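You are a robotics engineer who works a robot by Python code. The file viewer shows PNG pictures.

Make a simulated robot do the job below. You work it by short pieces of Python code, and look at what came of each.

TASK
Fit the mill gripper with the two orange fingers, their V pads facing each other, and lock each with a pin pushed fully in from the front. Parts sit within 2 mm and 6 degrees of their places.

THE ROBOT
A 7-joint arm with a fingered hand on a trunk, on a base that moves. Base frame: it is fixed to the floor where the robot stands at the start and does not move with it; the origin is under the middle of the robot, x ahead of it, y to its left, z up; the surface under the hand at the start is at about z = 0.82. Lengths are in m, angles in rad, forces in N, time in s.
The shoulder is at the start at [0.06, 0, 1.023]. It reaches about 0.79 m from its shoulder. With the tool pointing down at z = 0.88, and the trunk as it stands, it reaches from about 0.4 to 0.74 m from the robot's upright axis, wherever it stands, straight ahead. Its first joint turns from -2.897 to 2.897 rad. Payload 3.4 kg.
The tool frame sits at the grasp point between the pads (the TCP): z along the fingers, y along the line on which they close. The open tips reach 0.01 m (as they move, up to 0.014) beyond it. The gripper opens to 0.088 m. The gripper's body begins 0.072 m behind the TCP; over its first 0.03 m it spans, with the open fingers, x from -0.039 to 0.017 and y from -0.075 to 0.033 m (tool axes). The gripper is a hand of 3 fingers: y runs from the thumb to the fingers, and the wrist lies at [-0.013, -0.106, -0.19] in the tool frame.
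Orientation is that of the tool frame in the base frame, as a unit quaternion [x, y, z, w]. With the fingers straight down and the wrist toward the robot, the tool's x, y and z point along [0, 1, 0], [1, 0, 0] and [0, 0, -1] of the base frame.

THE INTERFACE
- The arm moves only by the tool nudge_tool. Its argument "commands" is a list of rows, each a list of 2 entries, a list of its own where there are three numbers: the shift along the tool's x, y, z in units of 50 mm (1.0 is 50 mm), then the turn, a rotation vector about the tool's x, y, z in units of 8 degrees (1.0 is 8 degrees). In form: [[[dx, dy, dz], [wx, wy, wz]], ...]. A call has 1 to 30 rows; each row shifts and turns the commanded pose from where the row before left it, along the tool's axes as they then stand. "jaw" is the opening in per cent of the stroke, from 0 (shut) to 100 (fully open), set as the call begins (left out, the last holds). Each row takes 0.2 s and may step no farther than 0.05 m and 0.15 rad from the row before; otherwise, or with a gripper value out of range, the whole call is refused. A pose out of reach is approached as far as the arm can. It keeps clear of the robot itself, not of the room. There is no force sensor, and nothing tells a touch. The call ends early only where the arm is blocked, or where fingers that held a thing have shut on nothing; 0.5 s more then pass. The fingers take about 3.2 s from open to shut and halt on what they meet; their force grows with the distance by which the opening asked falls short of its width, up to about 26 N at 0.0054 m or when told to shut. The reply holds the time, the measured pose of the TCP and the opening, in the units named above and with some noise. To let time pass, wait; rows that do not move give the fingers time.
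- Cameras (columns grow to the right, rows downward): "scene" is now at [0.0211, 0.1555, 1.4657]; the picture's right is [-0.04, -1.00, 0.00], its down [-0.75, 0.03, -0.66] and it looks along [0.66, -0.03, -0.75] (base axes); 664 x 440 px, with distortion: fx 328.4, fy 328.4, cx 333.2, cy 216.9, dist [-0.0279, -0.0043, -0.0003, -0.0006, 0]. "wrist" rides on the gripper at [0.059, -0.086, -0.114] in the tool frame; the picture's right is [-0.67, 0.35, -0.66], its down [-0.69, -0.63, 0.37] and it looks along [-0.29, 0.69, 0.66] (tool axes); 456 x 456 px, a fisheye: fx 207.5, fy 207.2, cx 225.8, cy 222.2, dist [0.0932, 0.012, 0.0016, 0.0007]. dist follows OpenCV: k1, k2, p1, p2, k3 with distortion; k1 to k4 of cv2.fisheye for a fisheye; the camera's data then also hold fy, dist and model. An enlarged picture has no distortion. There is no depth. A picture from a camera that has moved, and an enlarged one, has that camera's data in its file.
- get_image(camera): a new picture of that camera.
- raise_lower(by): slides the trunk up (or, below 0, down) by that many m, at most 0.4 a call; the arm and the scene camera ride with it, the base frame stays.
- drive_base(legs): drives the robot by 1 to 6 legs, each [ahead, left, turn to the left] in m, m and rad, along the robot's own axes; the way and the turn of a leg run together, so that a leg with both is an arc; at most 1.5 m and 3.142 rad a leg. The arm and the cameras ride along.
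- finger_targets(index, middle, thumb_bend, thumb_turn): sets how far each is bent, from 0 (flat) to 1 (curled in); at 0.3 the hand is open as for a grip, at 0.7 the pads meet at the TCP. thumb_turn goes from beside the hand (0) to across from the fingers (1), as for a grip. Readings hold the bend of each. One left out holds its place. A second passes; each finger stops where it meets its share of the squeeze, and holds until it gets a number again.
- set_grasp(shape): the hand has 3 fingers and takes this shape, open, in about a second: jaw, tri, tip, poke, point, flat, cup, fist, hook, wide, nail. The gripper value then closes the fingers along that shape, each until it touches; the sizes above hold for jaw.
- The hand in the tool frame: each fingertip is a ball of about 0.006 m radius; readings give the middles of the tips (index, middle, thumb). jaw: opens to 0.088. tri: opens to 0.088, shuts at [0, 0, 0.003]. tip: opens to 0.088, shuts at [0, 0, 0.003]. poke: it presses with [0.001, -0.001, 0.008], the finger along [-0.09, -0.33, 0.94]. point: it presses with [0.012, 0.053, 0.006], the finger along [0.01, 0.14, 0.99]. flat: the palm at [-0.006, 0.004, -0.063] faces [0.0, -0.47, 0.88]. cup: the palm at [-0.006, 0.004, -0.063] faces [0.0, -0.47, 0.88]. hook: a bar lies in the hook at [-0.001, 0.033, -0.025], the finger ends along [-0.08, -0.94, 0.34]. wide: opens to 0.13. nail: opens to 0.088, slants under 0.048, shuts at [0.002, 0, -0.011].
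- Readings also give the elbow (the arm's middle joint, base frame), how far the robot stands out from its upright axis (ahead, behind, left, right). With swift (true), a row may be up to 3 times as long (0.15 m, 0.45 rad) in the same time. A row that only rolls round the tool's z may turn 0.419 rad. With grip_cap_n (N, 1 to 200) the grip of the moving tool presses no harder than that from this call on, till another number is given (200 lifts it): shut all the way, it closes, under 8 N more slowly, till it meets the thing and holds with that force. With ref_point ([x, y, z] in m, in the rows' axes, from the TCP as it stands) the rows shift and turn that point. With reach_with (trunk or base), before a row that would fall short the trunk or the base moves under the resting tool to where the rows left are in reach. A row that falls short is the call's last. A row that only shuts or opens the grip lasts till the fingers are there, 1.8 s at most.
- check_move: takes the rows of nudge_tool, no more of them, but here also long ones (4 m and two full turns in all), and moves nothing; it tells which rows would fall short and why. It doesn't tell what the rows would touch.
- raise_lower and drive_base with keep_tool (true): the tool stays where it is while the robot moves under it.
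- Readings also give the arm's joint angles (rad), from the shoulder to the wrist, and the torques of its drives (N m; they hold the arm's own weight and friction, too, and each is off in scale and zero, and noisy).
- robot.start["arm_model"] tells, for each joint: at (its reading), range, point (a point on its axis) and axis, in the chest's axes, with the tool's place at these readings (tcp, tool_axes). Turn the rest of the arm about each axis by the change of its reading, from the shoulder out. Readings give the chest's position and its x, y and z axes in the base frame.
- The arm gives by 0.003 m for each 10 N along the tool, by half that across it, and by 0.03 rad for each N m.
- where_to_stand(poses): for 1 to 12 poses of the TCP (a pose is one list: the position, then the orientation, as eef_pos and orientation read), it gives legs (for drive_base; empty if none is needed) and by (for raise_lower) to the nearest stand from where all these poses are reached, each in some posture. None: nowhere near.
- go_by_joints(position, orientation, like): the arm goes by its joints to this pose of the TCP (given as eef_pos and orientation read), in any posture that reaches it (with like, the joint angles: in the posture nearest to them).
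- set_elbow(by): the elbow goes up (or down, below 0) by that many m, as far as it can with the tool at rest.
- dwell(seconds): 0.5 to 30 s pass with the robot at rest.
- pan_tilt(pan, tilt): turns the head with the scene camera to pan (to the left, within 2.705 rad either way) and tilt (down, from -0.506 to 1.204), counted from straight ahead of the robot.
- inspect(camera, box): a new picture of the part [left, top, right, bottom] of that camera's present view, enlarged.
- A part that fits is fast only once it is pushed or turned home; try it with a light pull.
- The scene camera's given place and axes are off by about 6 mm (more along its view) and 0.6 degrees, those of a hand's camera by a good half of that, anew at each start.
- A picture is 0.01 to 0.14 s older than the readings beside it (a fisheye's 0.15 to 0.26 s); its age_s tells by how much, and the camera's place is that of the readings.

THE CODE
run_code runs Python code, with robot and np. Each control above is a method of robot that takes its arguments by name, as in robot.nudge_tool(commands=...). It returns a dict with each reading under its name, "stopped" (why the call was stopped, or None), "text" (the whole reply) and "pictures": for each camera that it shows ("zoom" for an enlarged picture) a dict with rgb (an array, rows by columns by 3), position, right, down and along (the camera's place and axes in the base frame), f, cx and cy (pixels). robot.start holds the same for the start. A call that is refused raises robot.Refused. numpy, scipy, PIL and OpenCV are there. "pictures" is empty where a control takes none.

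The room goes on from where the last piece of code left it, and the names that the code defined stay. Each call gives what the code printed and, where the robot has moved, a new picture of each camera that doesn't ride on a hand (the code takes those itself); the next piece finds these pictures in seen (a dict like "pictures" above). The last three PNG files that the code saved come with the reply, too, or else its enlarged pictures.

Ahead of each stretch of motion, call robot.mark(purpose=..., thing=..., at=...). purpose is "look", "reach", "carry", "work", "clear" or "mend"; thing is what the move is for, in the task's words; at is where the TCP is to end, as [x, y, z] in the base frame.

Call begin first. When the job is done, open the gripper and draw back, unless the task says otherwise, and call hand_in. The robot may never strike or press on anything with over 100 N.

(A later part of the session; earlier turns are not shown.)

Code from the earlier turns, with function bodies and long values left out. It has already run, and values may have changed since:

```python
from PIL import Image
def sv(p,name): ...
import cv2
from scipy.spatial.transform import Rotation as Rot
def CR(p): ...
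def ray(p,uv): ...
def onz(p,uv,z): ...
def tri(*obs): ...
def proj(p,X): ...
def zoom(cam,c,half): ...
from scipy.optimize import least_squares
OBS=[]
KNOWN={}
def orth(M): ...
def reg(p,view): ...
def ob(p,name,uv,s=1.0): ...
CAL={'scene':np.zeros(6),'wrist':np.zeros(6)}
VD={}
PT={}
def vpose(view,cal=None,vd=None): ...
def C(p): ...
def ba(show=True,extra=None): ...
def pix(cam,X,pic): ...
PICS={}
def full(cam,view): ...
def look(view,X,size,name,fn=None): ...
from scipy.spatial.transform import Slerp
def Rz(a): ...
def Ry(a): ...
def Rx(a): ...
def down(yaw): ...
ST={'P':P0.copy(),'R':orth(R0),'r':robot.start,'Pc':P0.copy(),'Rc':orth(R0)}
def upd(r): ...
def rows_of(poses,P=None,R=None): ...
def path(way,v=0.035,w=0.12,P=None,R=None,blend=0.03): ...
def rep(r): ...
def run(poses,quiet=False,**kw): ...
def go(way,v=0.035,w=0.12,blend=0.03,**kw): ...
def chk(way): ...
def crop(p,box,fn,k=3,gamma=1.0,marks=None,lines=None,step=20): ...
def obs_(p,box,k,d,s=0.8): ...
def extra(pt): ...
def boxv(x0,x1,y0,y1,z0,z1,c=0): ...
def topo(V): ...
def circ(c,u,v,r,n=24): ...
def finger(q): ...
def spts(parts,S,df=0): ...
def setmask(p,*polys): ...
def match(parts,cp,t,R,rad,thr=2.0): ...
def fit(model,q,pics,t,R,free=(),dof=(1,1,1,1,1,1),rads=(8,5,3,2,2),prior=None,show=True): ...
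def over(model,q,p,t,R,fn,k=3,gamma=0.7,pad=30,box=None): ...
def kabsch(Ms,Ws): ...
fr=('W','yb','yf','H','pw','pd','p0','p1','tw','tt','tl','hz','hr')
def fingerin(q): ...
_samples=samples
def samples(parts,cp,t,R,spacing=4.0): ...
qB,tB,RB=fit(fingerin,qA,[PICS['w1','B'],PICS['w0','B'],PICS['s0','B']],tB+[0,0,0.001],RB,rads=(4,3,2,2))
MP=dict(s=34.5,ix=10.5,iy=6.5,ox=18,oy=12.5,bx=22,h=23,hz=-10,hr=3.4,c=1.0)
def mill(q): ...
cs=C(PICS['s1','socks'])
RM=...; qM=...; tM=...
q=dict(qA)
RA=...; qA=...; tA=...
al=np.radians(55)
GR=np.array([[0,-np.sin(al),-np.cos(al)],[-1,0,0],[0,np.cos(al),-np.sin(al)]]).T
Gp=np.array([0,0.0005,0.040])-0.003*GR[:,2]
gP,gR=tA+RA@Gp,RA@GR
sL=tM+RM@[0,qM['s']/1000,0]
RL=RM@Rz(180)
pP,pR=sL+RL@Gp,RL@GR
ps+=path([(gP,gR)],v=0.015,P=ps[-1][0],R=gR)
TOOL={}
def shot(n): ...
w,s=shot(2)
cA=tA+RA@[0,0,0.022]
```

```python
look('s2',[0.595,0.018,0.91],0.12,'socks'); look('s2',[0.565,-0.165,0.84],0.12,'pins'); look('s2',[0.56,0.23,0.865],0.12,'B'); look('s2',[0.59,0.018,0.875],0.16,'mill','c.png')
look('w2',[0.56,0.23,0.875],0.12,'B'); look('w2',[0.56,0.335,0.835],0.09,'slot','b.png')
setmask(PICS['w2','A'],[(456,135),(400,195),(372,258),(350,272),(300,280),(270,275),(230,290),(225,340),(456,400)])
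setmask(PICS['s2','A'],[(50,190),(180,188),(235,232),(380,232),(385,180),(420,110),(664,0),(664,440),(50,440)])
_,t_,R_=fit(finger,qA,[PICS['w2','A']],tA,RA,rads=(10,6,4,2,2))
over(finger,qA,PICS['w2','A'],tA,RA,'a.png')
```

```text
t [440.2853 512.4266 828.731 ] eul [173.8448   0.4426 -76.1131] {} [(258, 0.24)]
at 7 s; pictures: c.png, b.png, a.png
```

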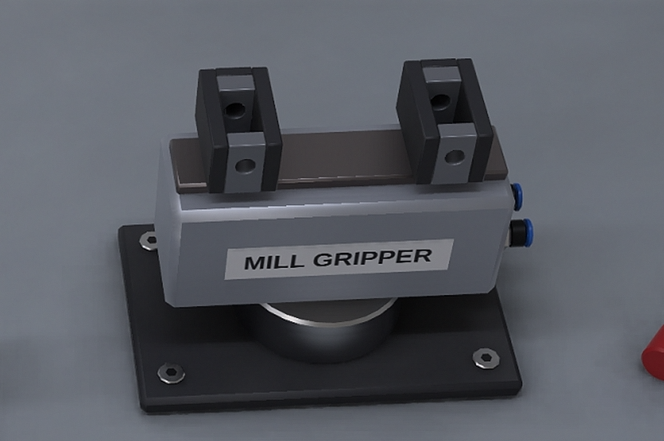

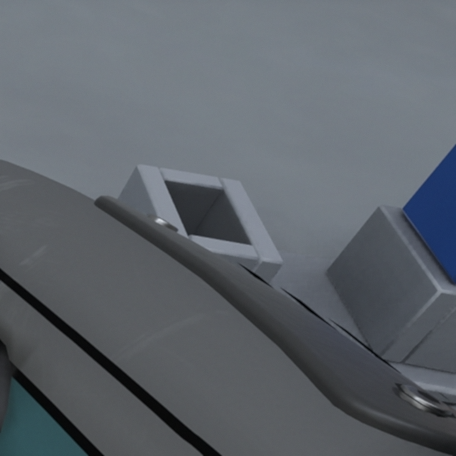

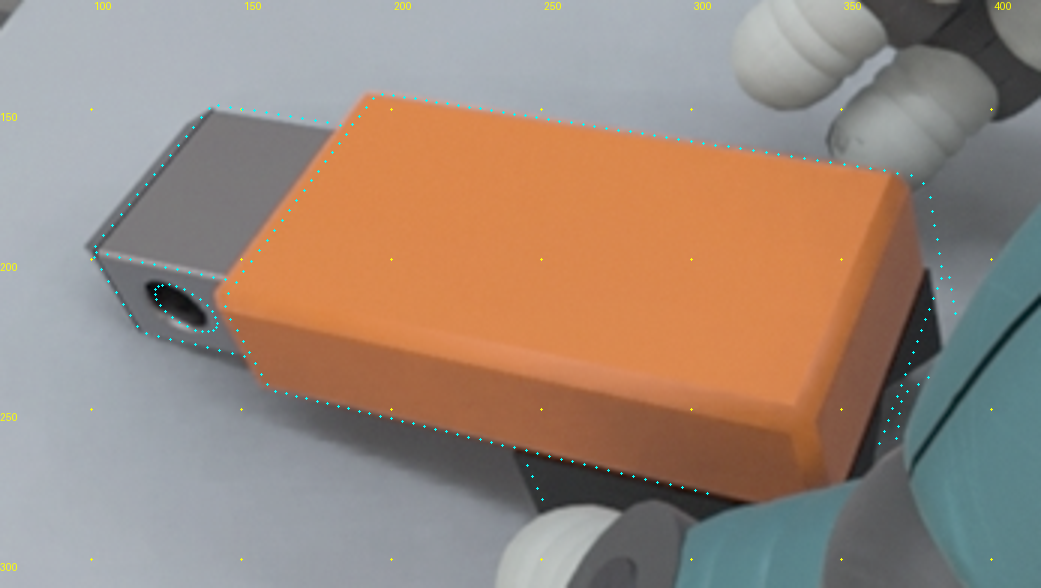

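```python
obs_(PICS['w2','slot'],[0.5,0.5],1,{'slBL':(138,165),'slBR':(239,180),'slFR':(282,263)},1.2)
Q={'f':dict(qA),'m':dict(qM)}
FREE={'f':('W','yb','yf','H','pw','pd','p0','p1','tw','tt','tl','hz','hr'),'m':('s','ix','iy','ox','oy','bx','h','hz','hr')}
OBJ={'A':dict(model=finger,q='f',t=tA,R=RA,dof=(1,1,1,1,1,1),pics=[PICS['w1','A2'],PICS['s1','A2'],PICS['w2','A'],PICS['s2','A']]),
     'B':dict(model=fingerin,q='f',t=tB,R=RB,dof=(1,1,1,1,1,1),pics=[PICS['w1','B'],PICS['w0','B'],PICS['s0','B'],PICS['s2','B']]),
     'M':dict(model=mill,q='m',t=tM,R=RM,dof=(1,1,1,0,0,1),pics=[PICS['s1','socks'],PICS['w0','sockL'],PICS['s2','socks']])}
MC={}
def joint(rematch=False,show=True):
    # match each picture by its own local fit, then adjust everything together
    E=[]
    for k,o in OBJ.items():
        for p in o['pics']:
            key=(k,id(p))
            if rematch or key not in MC:
                _,t,R=fit(o['model'],Q[o['q']],[p],o['t'],o['R'],rads=(8,5,3,2) if key not in MC else (3,2),dof=(1,1,1,0,0,0),show=False)
                MC[key]=match(o['model'](Q[o['q']]),C(p),t,R,2)
            if MC[key]: m=MC[key]; E.append((k,p,np.array(m[0]),m[1],m[2],m[3]*np.sqrt(25/max(len(m[0]),60))/0.4))
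    names=sorted({o[1] for o in OBS if o[1] in PT and o[1][0] not in 'aBL'}); obs=[o for o in OBS if o[1] in names]
    vs=sorted({o[0] for o in obs}|{e[1]['view'] for e in E})
    def un(x):
        i=12; cal={'scene':x[:6]/1000,'wrist':x[6:12]/1000}; vd={}; pt={}; qq={}; ob_={}
        for v in vs: vd[v]=x[i:i+6]/1000; i+=6
        for n in names: pt[n]=PT[n]+x[i:i+3]/1000; i+=3
        for k in Q:
            qq[k]=dict(Q[k])
            for f in FREE[k]: qq[k][f]+=x[i]; i+=1
        for k,o in OBJ.items():
            d=np.zeros(6); m=np.array(o['dof'],bool); d[m]=x[i:i+m.sum()]; i+=m.sum(); ob_[k]=(o['t']+d[:3]/1000,o['R']@Rot.from_rotvec(d[3:]/100).as_matrix())
        return cal,vd,pt,qq,ob_
    def res(x,split=False):
        cal,vd,pt,qq,ob_=un(x); ps={v:vpose(v,cal,vd) for v in vs}; out=[]; parts={k:o['model'](qq[o['q']]) for k,o in OBJ.items()}; raw=[]
        for k,p,S,uv,n,w in E:
            pos,R=ps[p['view']]; c=(spts(parts[k],S)@ob_[k][1].T+ob_[k][0]-pos)@R; e=((c[:,:2]/c[:,2:]*p['f']+[p['cx'],p['cy']]-uv)*n).sum(1); raw.append(e)
            out.append(np.sign(e)*0.7*np.sqrt(np.log1p((e/0.7)**2))*w)
        if split: return raw
        for v,n,d,s in obs:
            pos,R=ps[v]; e=(pt[n]-pos)@R; out.append((e/np.linalg.norm(e)-d)/s)
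        out.append(cal['scene']/np.array([.005,.005,.008,.008,.008,.008])); out.append(cal['wrist']/np.array([.003,.003,.004,.005,.005,.005]))
        for v in vs: out.append(vd[v]/np.array([.0003]*3+[.001]*3))
        for n in names:
            if n in KNOWN: out.append((pt[n]-KNOWN[n][0])/KNOWN[n][1])
        for k in Q: out.append(np.array([qq[k][f]-Q[k][f] for f in FREE[k]]))
        out.append(np.array(extra(pt))); return np.concatenate(out)
    n=3*len(names)+sum(len(FREE[k]) for k in Q)+sum(sum(o['dof']) for o in OBJ.values())
    x0=np.concatenate([CAL['scene']*1000,CAL['wrist']*1000]+[VD.get(v,np.zeros(6))*1000 for v in vs]+[np.zeros(n)])
    s=least_squares(res,x0,max_nfev=12,method='trf'); raw=res(s.x,True)
    cal,vd,pt,qq,ob_=un(s.x); CAL.update(cal);VD.update(vd);PT.update(pt);Q.update(qq)
    for k in OBJ: OBJ[k]['t'],OBJ[k]['R']=ob_[k]
    if show:
        print('cal',{k:v*1000 for k,v in CAL.items()})
        for v in vs: print(v,(vd[v]*1000).round(2))
        for k in Q: print({f:round(float(Q[k][f]),2) for f in FREE[k]})
        for k,o in OBJ.items(): print(k,o['t']*1000,Rot.from_matrix(o['R']).as_euler('ZYX',degrees=True),[(e[1]['view'],round(float(np.median(abs(r))),2)) for e,r in zip(E,raw) if e[0]==k])
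import time; t_=time.time(); joint(); print(time.time()-t_)
o=OBJ['A']; print('tips in finger frame',(np.array(ST['r']['fingertips'])@ST['R'].T+ST['P']-o['t'])@o['R']*1000)
```

```text
cal {'scene': array([ -1.6126,  -7.8608,   1.637 ,  -2.549 , -10.1012,  -3.5159]), 'wrist': array([-0.7659, -3.0037,  2.4076,  7.6157, -0.792 , -0.8137])}
s0 [-0.09 -0.03  0.01  0.01 -0.08 -0.61]
s1 [ 0.05 -0.01 -0.06 -0.07 -0.02  0.21]
s2 [ 0.04  0.01  0.05  0.02 -0.05  0.34]
w0 [-0.13  0.   -0.15  0.41 -0.8  -0.45]
w1 [-0.01  0.    0.67 -0.02  0.43  0.28]
w2 [ 0.13 -0.03 -0.5  -0.08  0.34  0.14]
{'W': 13.96, 'yb': -8.9, 'yf': 5.13, 'H': 58.14, 'pw': 14.01, 'pd': 11.99, 'p0': 28.09, 'p1': 58.13, 'tw': 9.62, 'tt': 6.27, 'tl': 18.11, 'hz': -9.92, 'hr': 3.28}
{'s': 36.06, 'ix': 10.48, 'iy': 6.13, 'ox': 17.08, 'oy': 12.16, 'bx': 22.42, 'h': 23.19, 'hz': -9.42, 'hr': 3.36}
A [440.7178 511.6784 828.5266] [173.8793   0.0601 -76.2696] [('w1', 0.24), ('s1', 0.18), ('w2', 0.15), ('s2', 0.18)]
B [560.2817 230.4635 843.1205] [-178.6216   -0.0251   -0.1201] [('w1', 0.13), ('w0', 0.26), ('s0', 0.17), ('s2', 0.17)]
M [595.5603  17.4821 925.6297] [1.241 0.    0.   ] [('s1', 0.39), ('w0', 0.47), ('s2', 0.35)]
7.861707448959351
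tips in finger frame [[-27.1623  -7.1279  39.1192]
 [-28.3587   5.5157  47.7406]
 [ 29.0477  -2.839   42.8847]]
at 7 s; pictures: none, as the robot has not moved
```

```python
tA,RA=OBJ['A']['t'],OBJ['A']['R']
gP2=ST['Pc']+RA@[-0.0003,0.0032,-0.001]
robot.mark(purpose='reach',thing='loose orange finger',at=gP2.tolist())
r=run([(gP2,gR)],jaw=42,quiet=True)
r=run([(gP2,gR)],jaw=0)
w,s=shot(3); look(w,cA,0.11,'A','a.png')
print('tips in finger frame',(np.array(ST['r']['fingertips'])@ST['R'].T+ST['P']-tA)@RA*1000)
```

```text
stopped None
  clock 9.8
  eef_pos [0.4363, 0.469, 0.8402]
  gripper_width 0.0171
  bend [0.63, 0.59, 0.6, 1.0]
  fingertips [[0.0151, 0.0113, 0.0025], [-0.0082, 0.0178, 0.0039], [-0.0024, -0.0197, 0.0037]]
  joint angles [-1.37, 0.84, -0.546, 1.684, 0.297, -0.148, 1.21]
  joint torques [-0.04, -15.3, -3.2, -2.39, 0.01, -0.17, -0.08]
  elbow [0.117, 0.2068, 1.1728]
  chest position [-0.0012, 0.0013, 1.0221]
  err mm [ 1.1624 -1.2312  1.9057] deg [ 0.0441 -0.1254 -0.1347]
tips in finger frame [[-11.4989 -12.1041  33.7858]
 [-18.0007   7.7069  46.1289]
 [ 19.497    3.0334  42.6628]]
at 10 s; pictures: scene, a.png
```

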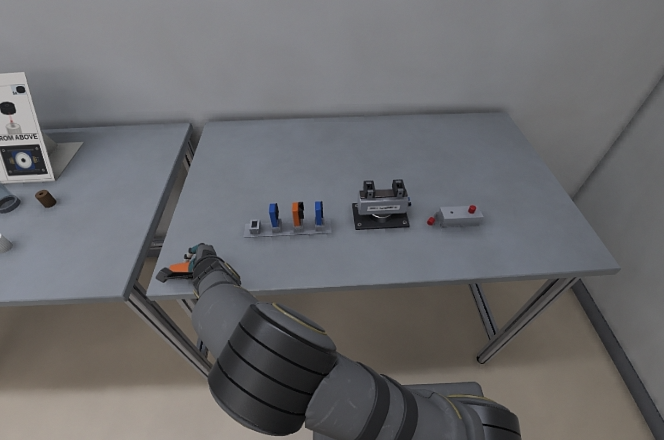

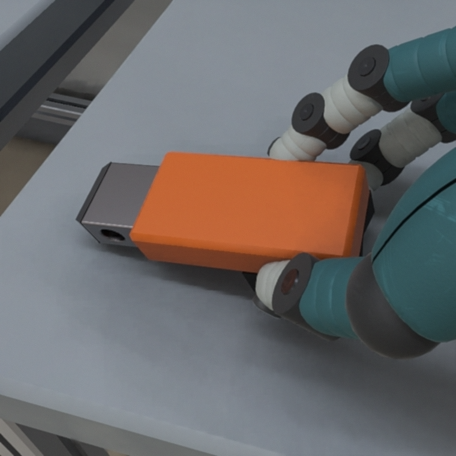

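```python
def pnp(p,M,uv,t,R):
    cp=C(p); M=np.array(M)/1000
    s=least_squares(lambda x:(proj(cp,M@(R@Rot.from_rotvec(x[3:]).as_matrix()).T+t+x[:3])-np.array(uv)).ravel(),np.zeros(6),x_scale=[.001]*3+[.02]*3)
    return t+s.x[:3],R@Rot.from_rotvec(s.x[3:]).as_matrix()
p=PICS['w3','A']; setmask(p,[(456,135),(400,195),(372,255),(312,255),(295,252),(262,262),(250,290),(225,340),(456,400)])
t3,R3=pnp(p,[[9.6,0,-10],[9.6,-6.3,-18],[-9.6,-6.3,-18],[9.6,6.3,-18],[-13,-8.9,1],[-13,-8.5,57.5],[13.5,-8,0.5],[14,4,1]],[(113,235),(80,221),(111,163),(99,243),(166,152),(364,166),(131,237),(150,260)],tA,RA)
_,t3,R3=fit(finger,Q['f'],[p],t3,R3,rads=(4,3,2,2)); over(finger,Q['f'],p,t3,R3,'a.png',box=[60,60,456,380])
print('rot',np.degrees(Rot.from_matrix(RA.T@R3).as_rotvec()))
print('tips in finger frame',(np.array(ST['r']['fingertips'])@ST['R'].T+ST['P']-t3)@R3*1000)
print('lowest',[(x[1]/1000@R3.T+t3)[:,2].min() for x in finger(Q['f'])],[(x[1]/1000@RA.T+tA)[:,2].min() for x in finger(Q['f'])])
look('s3',cA,0.11,'A','b.png')
```

```text
t [433.7525 513.4333 831.7284] eul [-176.1799    9.0619  -78.9888] {} [(253, 0.26)]
rot [-3.4981 -7.7666 10.8974]
tips in finger frame [[-15.4197  -7.6384  35.8126]
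 [-16.3463  12.0724  49.874 ]
 [ 18.7888   0.8374  40.973 ]]
lowest [np.float64(0.8250519924246152), np.float64(0.8226451970198052), np.float64(0.8182305243850179), np.float64(0.8207195591666567), np.float64(0.8207195591666567), np.float64(0.8281513182510053), np.float64(0.8251050388782037)] [np.float64(0.8238701472461031), np.float64(0.8185843772907994), np.float64(0.8185549613105546), np.float64(0.8181271548269579), np.float64(0.8181271548269579), np.float64(0.8229051088042718), np.float64(0.8228848107434046)]
at 10 s; pictures: a.png, b.png
```

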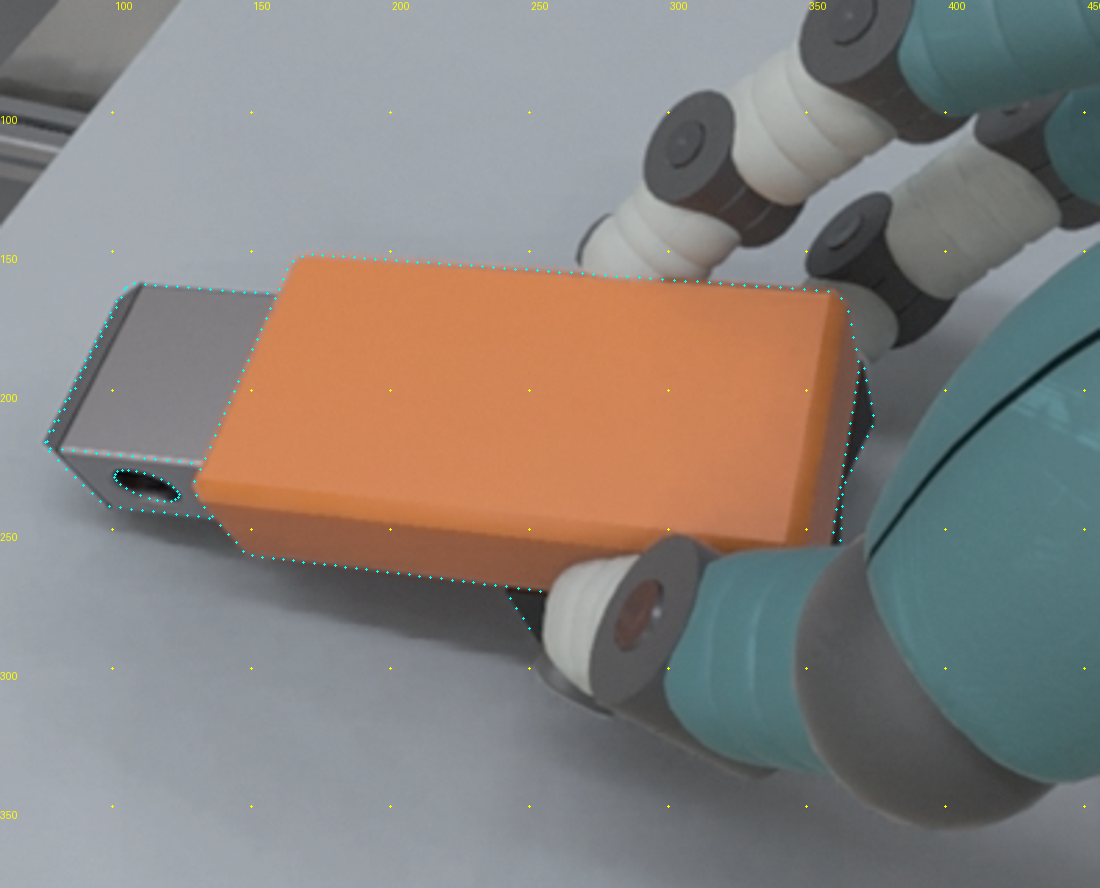

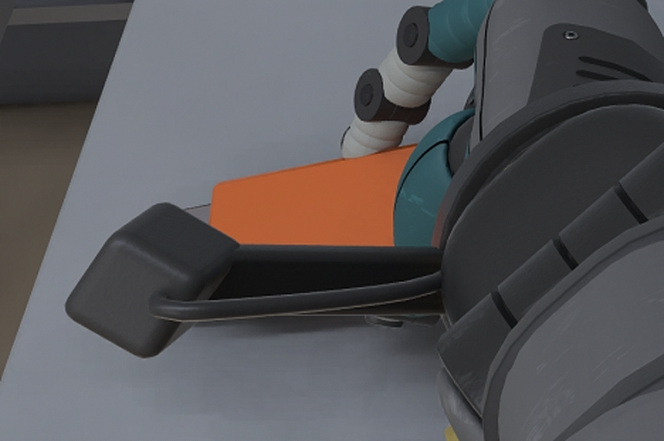

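```python
r=run([(gP2,gR)]*3,jaw=0,grip_cap_n=12)
w,s=shot(4); p=look(w,cA,0.11,'A'); p['mask']=PICS['w3','A']['mask']
_,t4,R4=fit(finger,Q['f'],[p],t3,R3,rads=(14,10,8,6,4,3,2,2)); over(finger,Q['f'],p,t4,R4,'a.png',box=[60,60,456,380])
print('rot',np.degrees(Rot.from_matrix(RA.T@R4).as_rotvec()))
print('tips in finger frame',(np.array(ST['r']['fingertips'])@ST['R'].T+ST['P']-t4)@R4*1000)
```

```text
stopped None
  clock 10.9
  eef_pos [0.4362, 0.4688, 0.8397]
  gripper_width 0.0198
  bend [0.6, 0.62, 0.6, 0.99]
  fingertips [[0.0049, 0.0154, 0.0044], [-0.0088, 0.0167, 0.0025], [0.0029, -0.0189, 0.0028]]
  joint angles [-1.372, 0.84, -0.548, 1.684, 0.297, -0.148, 1.21]
  joint torques [-0.37, -15.31, -3.44, -2.5, 0.02, -0.32, -0.01]
  elbow [0.117, 0.2068, 1.1728]
  chest position [-0.0012, 0.0013, 1.022]
  err mm [ 1.0624 -1.4312  1.4057] deg [-0.1374 -0.1437 -0.0584]
t [434.9543 507.7536 838.4264] eul [165.8373   9.937  -69.3026] {} [(176, 0.41)]
rot [ 7.6399 10.5879  7.0503]
tips in finger frame [[-24.9529  13.075   25.9118]
 [-26.5282  24.4707  33.6994]
 [  8.246   10.5283  34.5369]]
at 11 s; pictures: scene, a.png
```

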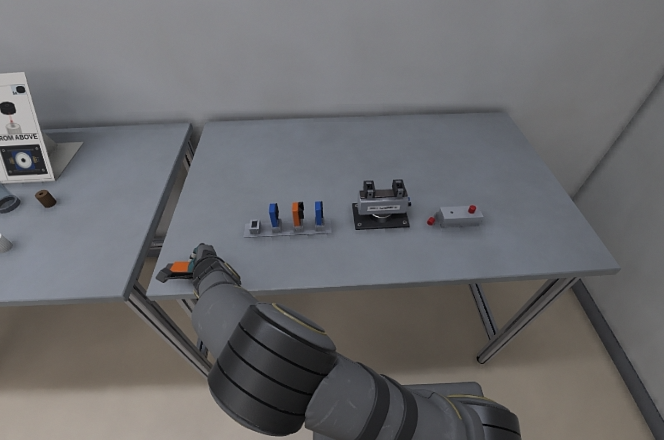

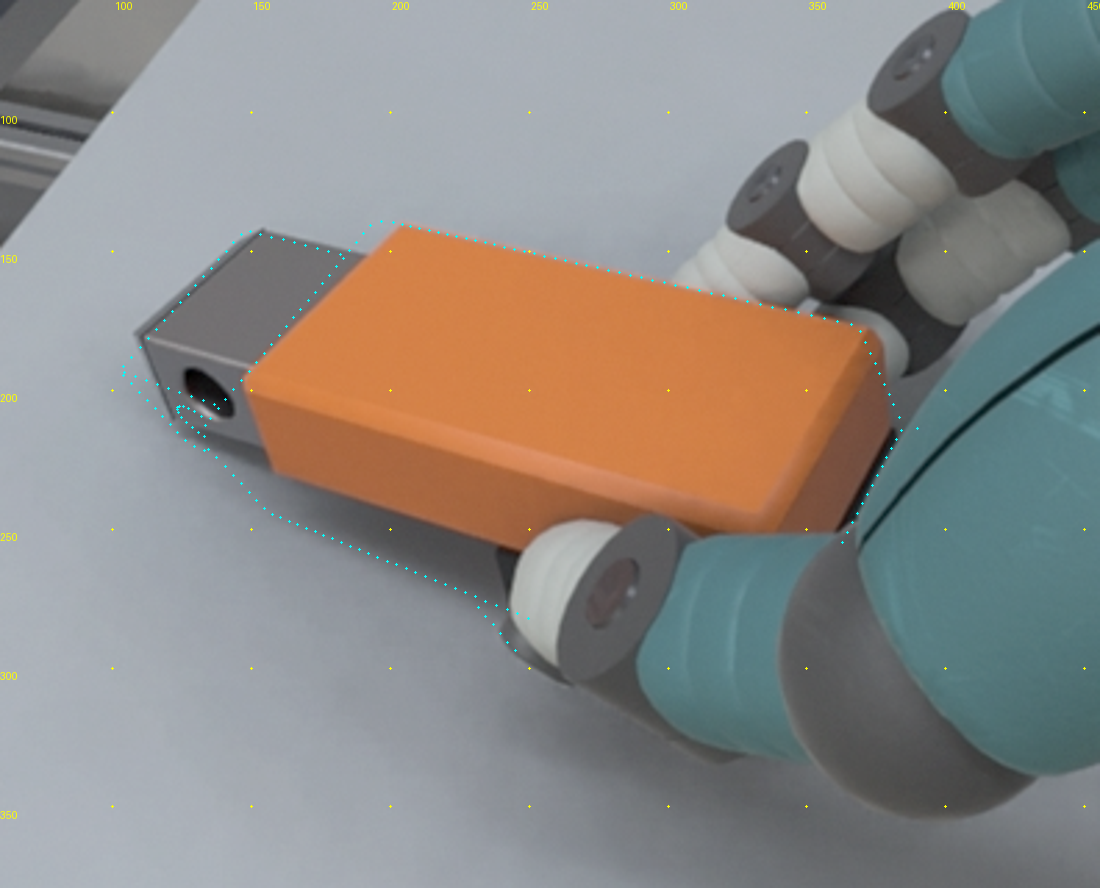

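```python
p=PICS['w4','A']; setmask(p,[(456,135),(400,195),(368,249),(310,249),(295,243),(255,245),(240,270),(225,340),(456,400)])
k=1100/396; uv=np.array([(209,393),(141,336),(263,230),(173,420),(402,225),(868,324),(245,376),(274,472)])/k+60-0.5
t4,R4=pnp(p,[[9.6,0,-10],[9.6,-6.3,-18],[-9.6,-6.3,-18],[9.6,6.3,-18],[-13,-8.9,1],[-13,-8.5,57.5],[13.5,-8,0.5],[14,4,1]],uv,tA,RA)
_,t4,R4=fit(finger,Q['f'],[p],t4,R4,rads=(4,3,2,2)); over(finger,Q['f'],p,t4,R4,'a.png',box=[60,60,456,380])
print('rot',np.degrees(Rot.from_matrix(RA.T@R4).as_rotvec()))
print('tips in finger frame',(np.array(ST['r']['fingertips'])@ST['R'].T+ST['P']-t4)@R4*1000)
```

```text
t [443.3602 511.6662 829.5238] eul [167.9107  -5.1621 -76.6269] {} [(216, 0.23)]
rot [-0.6224  4.5761 -6.4699]
tips in finger frame [[-15.6646  -3.1496  37.0701]
 [-18.8358   6.5542  46.4918]
 [ 18.0393   1.5589  42.0631]]
at 11 s; pictures: a.png
```

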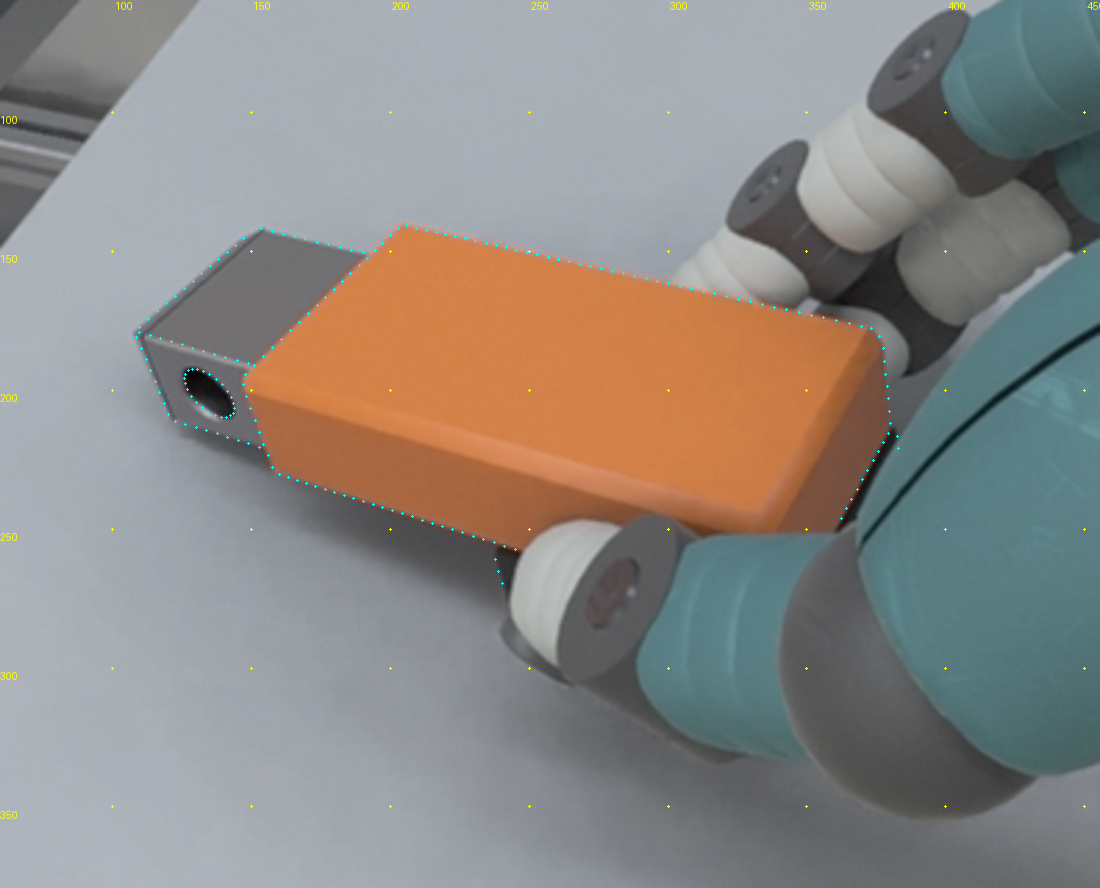

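```python
def inhand(t,R): return ST['R'].T@(t-ST['P']),ST['R'].T@R
def world(h): return ST['P']+ST['R']@h[0],ST['R']@h[1]
def toolfor(h,t,R): Rt=R@h[1].T; return t-Rt@h[0],Rt
hA=inhand(t4,R4)
tM,RM=OBJ['M']['t'],OBJ['M']['R']; sL=tM+RM@[0,0.036,0]; RL=RM@Rz(180)
pP,pR=toolfor(hA,sL,RL)
robot.mark(purpose='carry',thing='orange finger to the left socket of the mill gripper',at=pP.tolist())
r=go([(gP2+[0,0,0.02],gR),(gP2+[0.015,-0.02,0.05],gR)],v=0.015,blend=0.015)
w,s=shot(5); t,R=world(hA); p=look(w,t+R@[0,0,.022],0.11,'A','b.png')
def handmask(p,r=8.5):
    # mask the thumb (near the camera) by colour and by its projected tip
    a=p['rgb'].astype(float); teal=(a[...,1]>a[...,0]*1.35+4)&(a[...,2]>a[...,0]*1.35+4)&(a[...,2]<a[...,1]*1.3)
    m=cv2.dilate(cv2.morphologyEx(teal.astype(np.uint8),cv2.MORPH_OPEN,np.ones((5,5))),np.ones((11,11)))
    cp=C(p); th=np.array(ST['r']['fingertips'][2])
    for d,rr in(([0,0,0],r),([0,-.006,-.007],r+1),([0,-.011,-.013],r+2)):
        X=ST['P']+ST['R']@(th+d); u=proj(cp,X)[0]; cv2.circle(m,(int(u[0]),int(u[1])),int(rr/1000*p['f']/((X-cp['position'])@cp['along'])),1,-1)
    p['mask']=m>0
def track(p,h,model=finger,q='f',rads=(10,6,4,3,2,2),fn='a.png'):
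    handmask(p); t,R=world(h); _,t,R=fit(model,Q[q],[p],t,R,rads=rads); h2=inhand(t,R)
    print('in-hand change mm',(h2[0]-h[0])*1000,'deg',np.degrees(Rot.from_matrix(h2[1]@h[1].T).as_rotvec()))
    print('tips in part frame',((np.array(ST['r']['fingertips'])-h2[0])@h2[1]*1000).round(1).tolist())
    if fn: over(model,Q[q],p,t,R,fn,box=[0,0,456,456])
    return h2
hA5=track(p,hA)
```

```text
stopped None
  clock 12.6
  eef_pos [0.4505, 0.4488, 0.8888]
  gripper_width 0.0198
  bend [0.6, 0.6, 0.6, 1.0]
  fingertips [[0.0049, 0.0154, 0.0044], [-0.0083, 0.0169, 0.0032], [-0.0001, -0.0192, 0.003]]
  joint angles [-1.304, 0.679, -0.527, 1.733, 0.229, -0.08, 1.152]
  joint torques [0.12, -16.3, -2.63, -3.63, 0.03, -0.56, 0.01]
  elbow [0.1257, 0.1747, 1.2041]
  chest position [-0.001, 0.0013, 1.022]
  err mm [ 0.3624 -1.4312  0.5057] deg [-0.1374 -0.1437 -0.0584]
t [455.3732 490.6653 875.063 ] eul [172.9116  -1.6359 -74.4459] {} [(224, 0.24)]
in-hand change mm [-3.2634 -2.1903  1.8614] deg [ 0.7971 -2.3289 -6.1173]
tips in part frame [[-15.3, -4.2, 37.9], [-17.2, 6.1, 46.2], [19.2, 0.5, 41.9]]
at 13 s; pictures: scene, b.png, a.png
```

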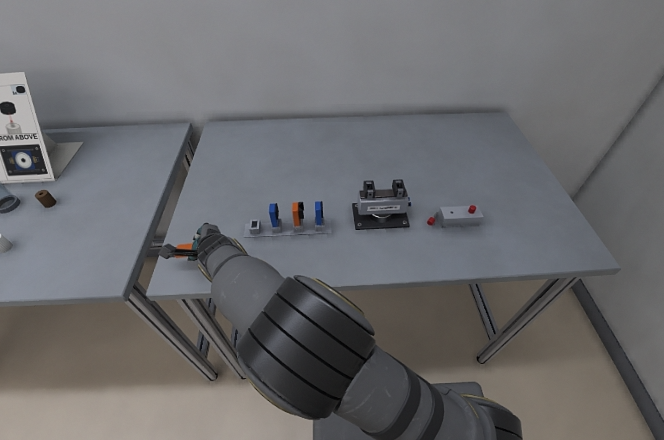

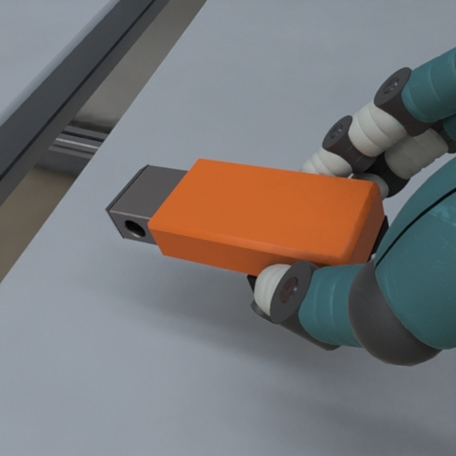

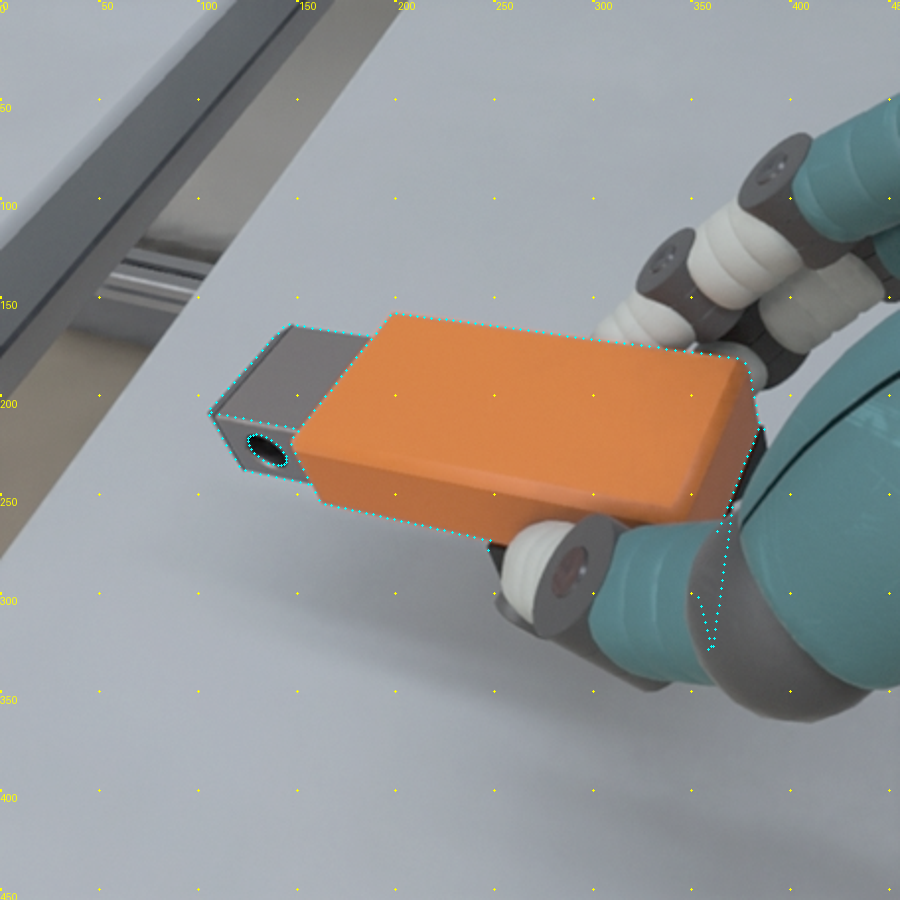

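```python
hA=hA5; pP,pR=toolfor(hA,sL,RL)
mid=Slerp([0,1],Rot.from_matrix([gR,pR]))
r=go([([0.49,0.34,1.0],mid(0.35).as_matrix()),(pP+[-0.01,0.04,0.055],mid(0.95).as_matrix()),(pP+[0,0,0.034],pR)],w=0.1)
w,s=shot(6); t,R=world(hA); p=look(w,t+R@[0,0,.0],0.13,'A','b.png'); look(s,t,0.14,'A','c.png')
hA6=track(p,hA)
```

```text
stopped None
  clock 16.4
  eef_pos [0.5973, 0.0542, 1.0062]
  gripper_width 0.0195
  bend [0.6, 0.6, 0.6, 1.0]
  fingertips [[0.0049, 0.0154, 0.0044], [-0.0083, 0.0169, 0.0032], [-0.0001, -0.0192, 0.003]]
  joint angles [-0.883, 0.567, -0.785, 1.456, -0.339, 0.703, 0.236]
  joint torques [-0.3, -13.6, -3.89, -3.8, -0.25, -0.35, 0.04]
  elbow [0.1813, 0.1088, 1.2288]
  chest position [-0.0007, 0.0009, 1.022]
  err mm [ 2.6234 -1.2079  2.2826] deg [ 0.1904  0.2697 -0.0076]
t [596.8264  53.8063 961.0417] eul [-178.6661   -0.4282   -2.1421] {} [(204, 0.24)]
in-hand change mm [ 1.6565 -0.2791 -0.0539] deg [ 0.0193  1.9501 -0.1329]
tips in part frame [[-15.5, -4.1, 38.7], [-17.4, 5.9, 47.3], [19.0, 0.5, 42.7]]
at 16 s; pictures: scene, b.png, c.png, a.png
```

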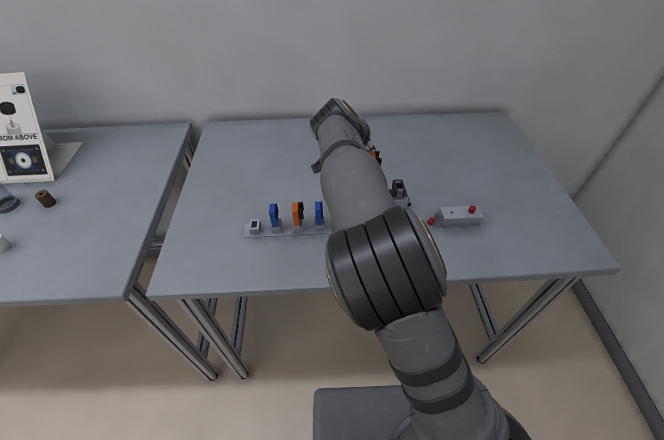

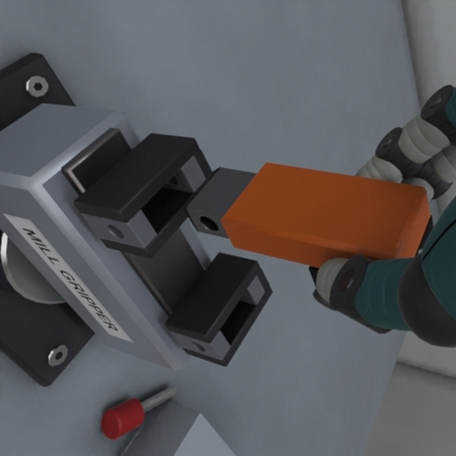

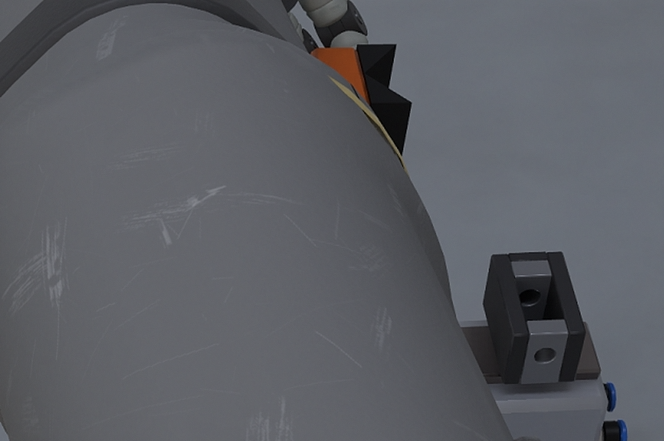

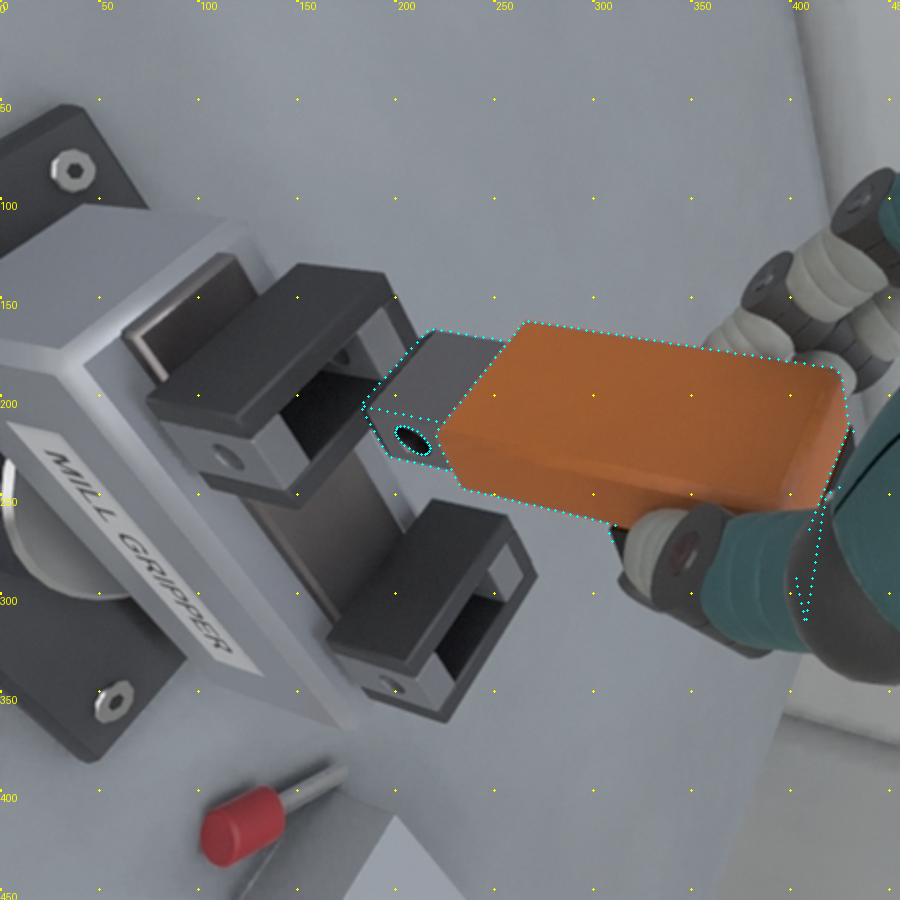

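```python
tH,RH=world(hA6)
def maskobj(p,model,q,t,R,d=7,add=False):
    m=np.zeros(p['rgb'].shape[:2],np.uint8); cp=C(p)
    for x in model(q):
        uv=proj(cp,x[1]/1000@R.T+t); cv2.fillConvexPoly(m,cv2.convexHull(uv.astype(np.int32)),1)
    m=cv2.dilate(m,np.ones((d,d)))>0
    p['mask']=(m|p['mask']) if add and p.get('mask') is not None else m
p1=look('w6',tM+[0,0.012,-0.005],0.085,'socks'); maskobj(p1,finger,Q['f'],tH,RH)
p2=look('w6',tH+[0,0,0.018],0.085,'A2'); handmask(p2)
p3=PICS['s6','A']; setmask(p3,[(0,0),(370,0),(362,42),(320,45),(322,58),(375,108),(412,170),(455,310),(510,440),(0,440)])
p4=look('w6',[0.57,-0.15,0.84],0.14,'pins','c.png')
obs_(PICS['w6','A'],[0.5,0.5],1,{'scrBL':(37,86),'scrFR':(57.5,355)},1.0); obs_(PICS['s2','mill'],[0.5,0.5],1,{'scrFL':(171,373),'scrFR':(485.5,358.5)},1.0)
OBJ['M']['pics']+=[p1,p3]
OBJ['A6']=dict(model=finger,q='f',t=tH,R=RH,dof=(1,1,1,1,1,1),pics=[p2,p3])
joint(); joint(rematch=True)
over(mill,Q['m'],p1,OBJ['M']['t'],OBJ['M']['R'],'a.png',gamma=0.6)
crop(p1,[60,40,330,270],'b.png',4,0.55)
```

```text
cal {'scene': array([-1.5887, -8.8013,  0.2863, -3.7735, -9.5885, -4.0802]), 'wrist': array([-0.5247, -3.3826,  0.9523,  6.0861, -0.805 , -0.9595])}
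s0 [-0.11 -0.   -0.03  0.14 -0.01 -0.32]
s1 [ 0.08 -0.04 -0.07  0.01 -0.03  0.39]
s2 [ 0.08 -0.02  0.05  0.09 -0.08  0.52]
s6 [-0.06  0.03  0.05 -0.3  -0.02 -0.66]
w0 [ 0.03  0.04 -0.08 -0.07 -0.06 -0.75]
w1 [-0.11  0.07  0.79  0.37  0.1   0.31]
w2 [ 0.13  0.03 -0.46 -0.11  0.55  0.07]
w6 [-0.06 -0.17 -0.23  0.06 -0.62  0.34]
{'W': 13.97, 'yb': -8.93, 'yf': 5.08, 'H': 58.2, 'pw': 14.01, 'pd': 12.02, 'p0': 28.12, 'p1': 58.19, 'tw': 9.62, 'tt': 6.24, 'tl': 18.2, 'hz': -9.99, 'hr': 3.29}
{'s': 36.02, 'ix': 10.46, 'iy': 6.1, 'ox': 16.98, 'oy': 12.15, 'bx': 22.31, 'h': 23.24, 'hz': -9.47, 'hr': 3.37}
A [439.8694 511.2628 829.4062] [173.8111   0.07   -76.1644] [('w1', 0.24), ('s1', 0.18), ('w2', 0.14), ('s2', 0.18)]
B [559.268  229.9503 844.2461] [-178.64     -0.0257   -0.0584] [('w1', 0.16), ('w0', 0.28), ('s0', 0.18), ('s2', 0.18)]
M [594.1933  17.2131 927.2322] [1.278 0.    0.   ] [('s1', 0.39), ('w0', 0.45), ('s2', 0.36), ('w6', 0.36), ('s6', 0.31)]
A6 [595.8725  54.8019 961.6341] [-178.0843   -0.6851   -2.4567] [('w6', 0.23), ('s6', 0.16)]
cal {'scene': array([-1.5071, -9.077 ,  0.2988, -4.1829, -9.7077, -3.9419]), 'wrist': array([-0.5483, -3.4106,  0.9263,  5.9431, -0.8265, -0.8897])}
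s0 [-0.11  0.01 -0.02  0.13 -0.01 -0.27]
s1 [ 0.06 -0.04 -0.07  0.   -0.    0.34]
s2 [ 0.09 -0.02  0.04  0.1  -0.09  0.46]
s6 [-0.05  0.02  0.05 -0.29 -0.04 -0.59]
w0 [ 0.03  0.02 -0.08 -0.11 -0.09 -0.74]
w1 [-0.1   0.07  0.8   0.47  0.12  0.33]
w2 [ 0.13  0.03 -0.47 -0.13  0.53 -0.  ]
w6 [-0.07 -0.15 -0.24  0.01 -0.59  0.38]
{'W': 13.96, 'yb': -8.94, 'yf': 5.08, 'H': 58.2, 'pw': 14.01, 'pd': 12.0, 'p0': 28.14, 'p1': 58.19, 'tw': 9.56, 'tt': 6.32, 'tl': 18.12, 'hz': -10.05, 'hr': 3.27}
{'s': 36.02, 'ix': 10.44, 'iy': 6.09, 'ox': 16.96, 'oy': 12.15, 'bx': 22.33, 'h': 23.22, 'hz': -9.45, 'hr': 3.38}
A [439.8264 511.2846 829.4332] [173.8039   0.0128 -76.1482] [('w1', 0.25), ('s1', 0.21), ('w2', 0.19), ('s2', 0.15)]
B [559.2158 229.9742 844.2325] [-178.6446   -0.0393   -0.0903] [('w1', 0.13), ('w0', 0.25), ('s0', 0.21), ('s2', 0.2)]
M [594.1113  17.2294 927.206 ] [1.2811 0.     0.    ] [('s1', 0.34), ('w0', 0.46), ('s2', 0.36), ('w6', 0.28), ('s6', 0.28)]
A6 [595.7868  54.8411 961.626 ] [-178.085    -0.7468   -2.5045] [('w6', 0.26), ('s6', 0.17)]
at 16 s; pictures: c.png, a.png, b.png
```

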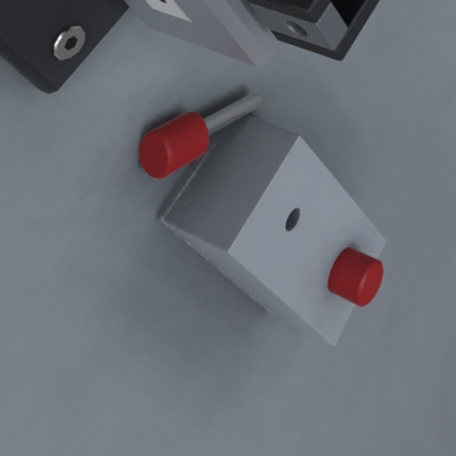

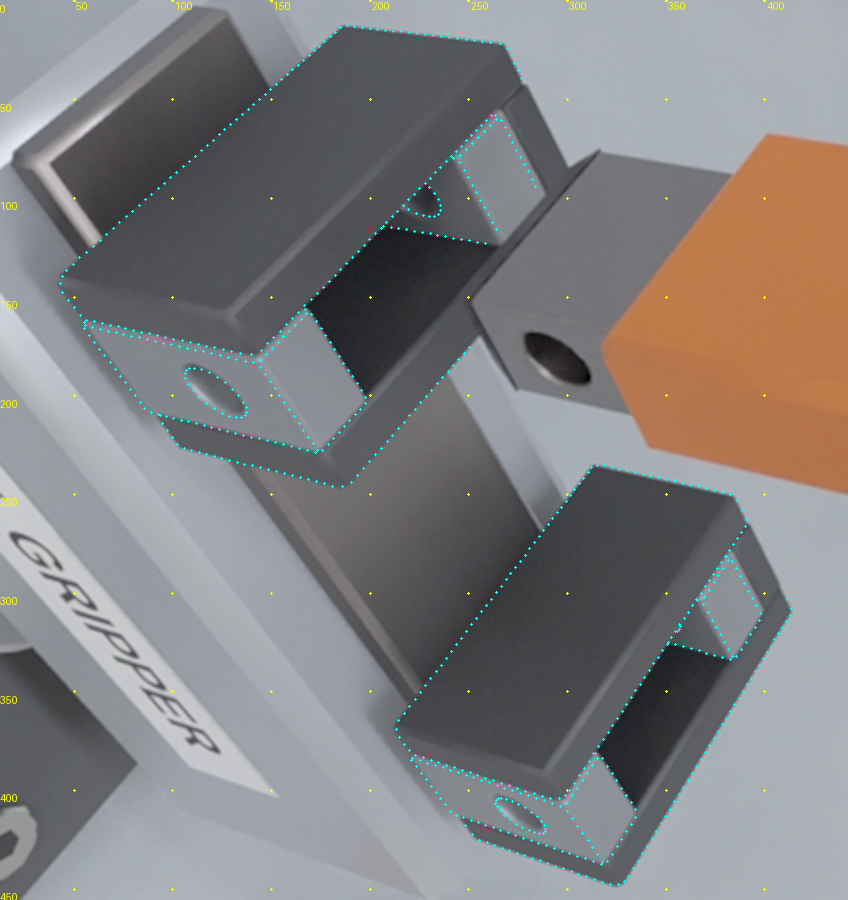

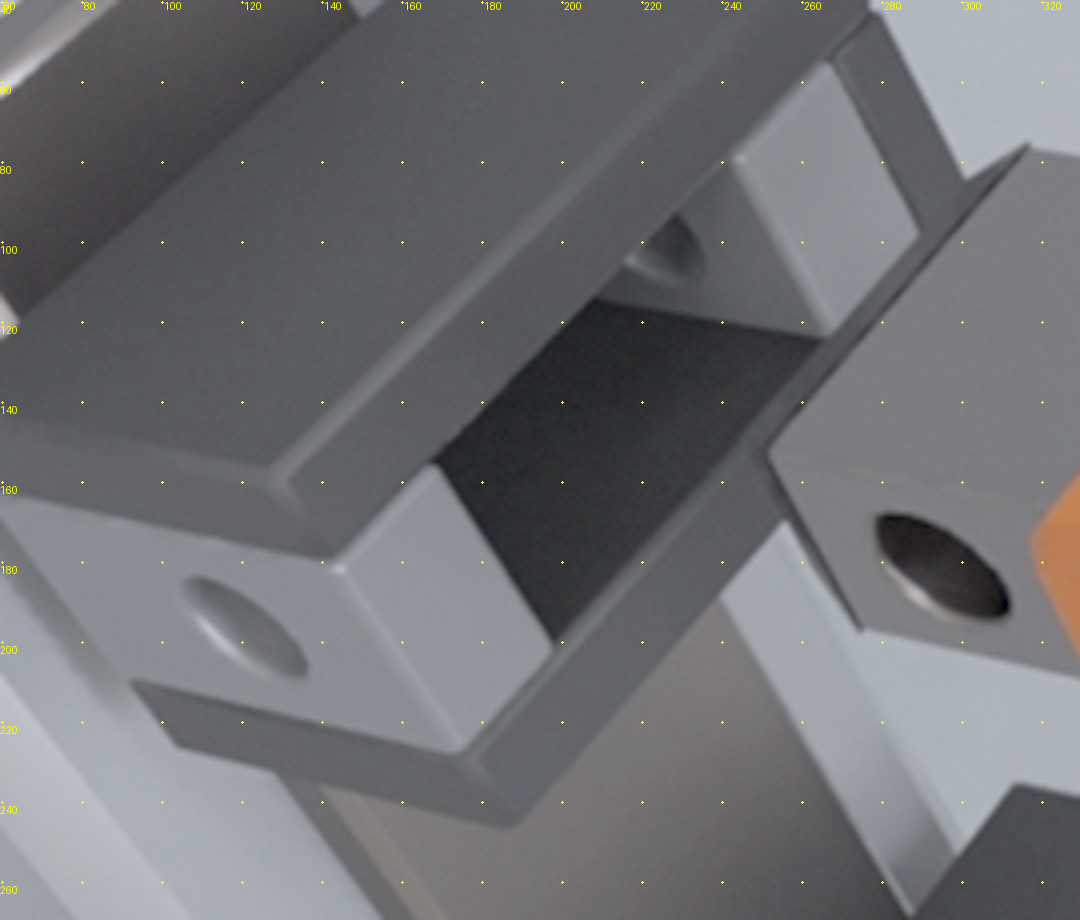

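```python
def cmdfor(t,R,td,Rd):
    # commanded tool pose that takes the held part from (t,R) to (td,Rd)
    D=Rd@R.T; Pn=td+D@(ST['P']-t); return ST['Pc']+(Pn-ST['P']),orth(D@ST['Rc'])
tM,RM=OBJ['M']['t'],OBJ['M']['R']; sL=tM+RM@[0,0.036,0]; RL=RM@Rz(180)
tH,RH=OBJ['A6']['t'],OBJ['A6']['R']; hA=inhand(tH,RH)
r=go([cmdfor(tH,RH,sL+[0,0,0.0215],RL)],v=0.008)
def measure(n,h,sock,Rs,smask=None,rads=(6,4,3,2,2)):
    w,s=shot(n); t,R=world(h)
    p2=look(w,t+R@[0,0,0.018],0.085,'F'); handmask(p2)
    def fm(q): # finger with the socket walls as occluders
        return finger(q)+[('occ',((x[1]/1000@RM.T+tM)-t)@R*1000) for x in mill(Q['m']) if x[0]!='loop']
    _,t,R=fit(fm,Q['f'],[p2],t,R,rads=rads)
    p1=look(w,sock+[0,0,-0.005],0.07,'socks'); maskobj(p1,finger,Q['f'],t,R)
    _,tm,Rm=fit(mill,Q['m'],[p1],tM,RM,dof=(1,1,1,0,0,0),rads=(5,3,2,2))
    print('mill shift',(tm-tM)*1000)
    print('shoulder rel',RM.T@(t-sock-(tm-tM))*1000,'tip rel',RM.T@(t+R@[0,0,-.02]-sock-(tm-tM))*1000,'deg',np.degrees(Rot.from_matrix(R@Rs.T).as_rotvec()))
    print('tips in part frame',((np.array(ST['r']['fingertips'])@ST['R'].T+ST['P']-t)@R*1000).round(1).tolist())
    over(fm,Q['f'],p2,t,R,'a.png',box=[0,0,456,456],k=2); crop(p1,None,'b.png',2,0.6,step=1000)
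    p3=look(s,sock+[0,0,0.02],0.13,'F'); over(fm,Q['f'],p3,t,R,'c.png',box=[100,0,564,440],k=2)
    return t,R,tm-tM
t7,R7,d7=measure(7,hA,sL,RL)
```

```text
stopped None
  clock 17.6
  eef_pos [0.5923, 0.0562, 0.9929]
  gripper_width 0.0195
  bend [0.6, 0.6, 0.6, 1.0]
  fingertips [[0.0049, 0.0154, 0.0044], [-0.0083, 0.0169, 0.0032], [-0.0001, -0.0192, 0.003]]
  joint angles [-0.949, 0.599, -0.836, 1.504, -0.398, 0.675, 0.318]
  joint torques [-0.53, -13.47, -4.25, -4.19, -0.28, -0.17, 0.07]
  elbow [0.1746, 0.1197, 1.225]
  chest position [-0.0007, 0.001, 1.022]
  err mm [0.7355 0.4938 1.8994] deg [-0.092   0.0714  0.0454]
t [591.4839  53.846  948.8113] eul [-178.7373    0.1669    0.3655] {} [(307, 0.24)]
t [593.6122  18.1922 927.5318] eul [1.2811 0.     0.    ] {} [(444, 0.26)]
mill shift [-0.4991  0.9628  0.3259]
shoulder rel [-1.3306 -0.3076 21.2794] tip rel [-1.2724 -0.4352  1.2799] deg [-0.3617 -0.175  -0.019 ]
tips in part frame [[-16.4, -3.9, 37.8], [-18.1, 6.1, 46.5], [18.1, 0.3, 41.6]]
at 18 s; pictures: scene, a.png, b.png, c.png
```

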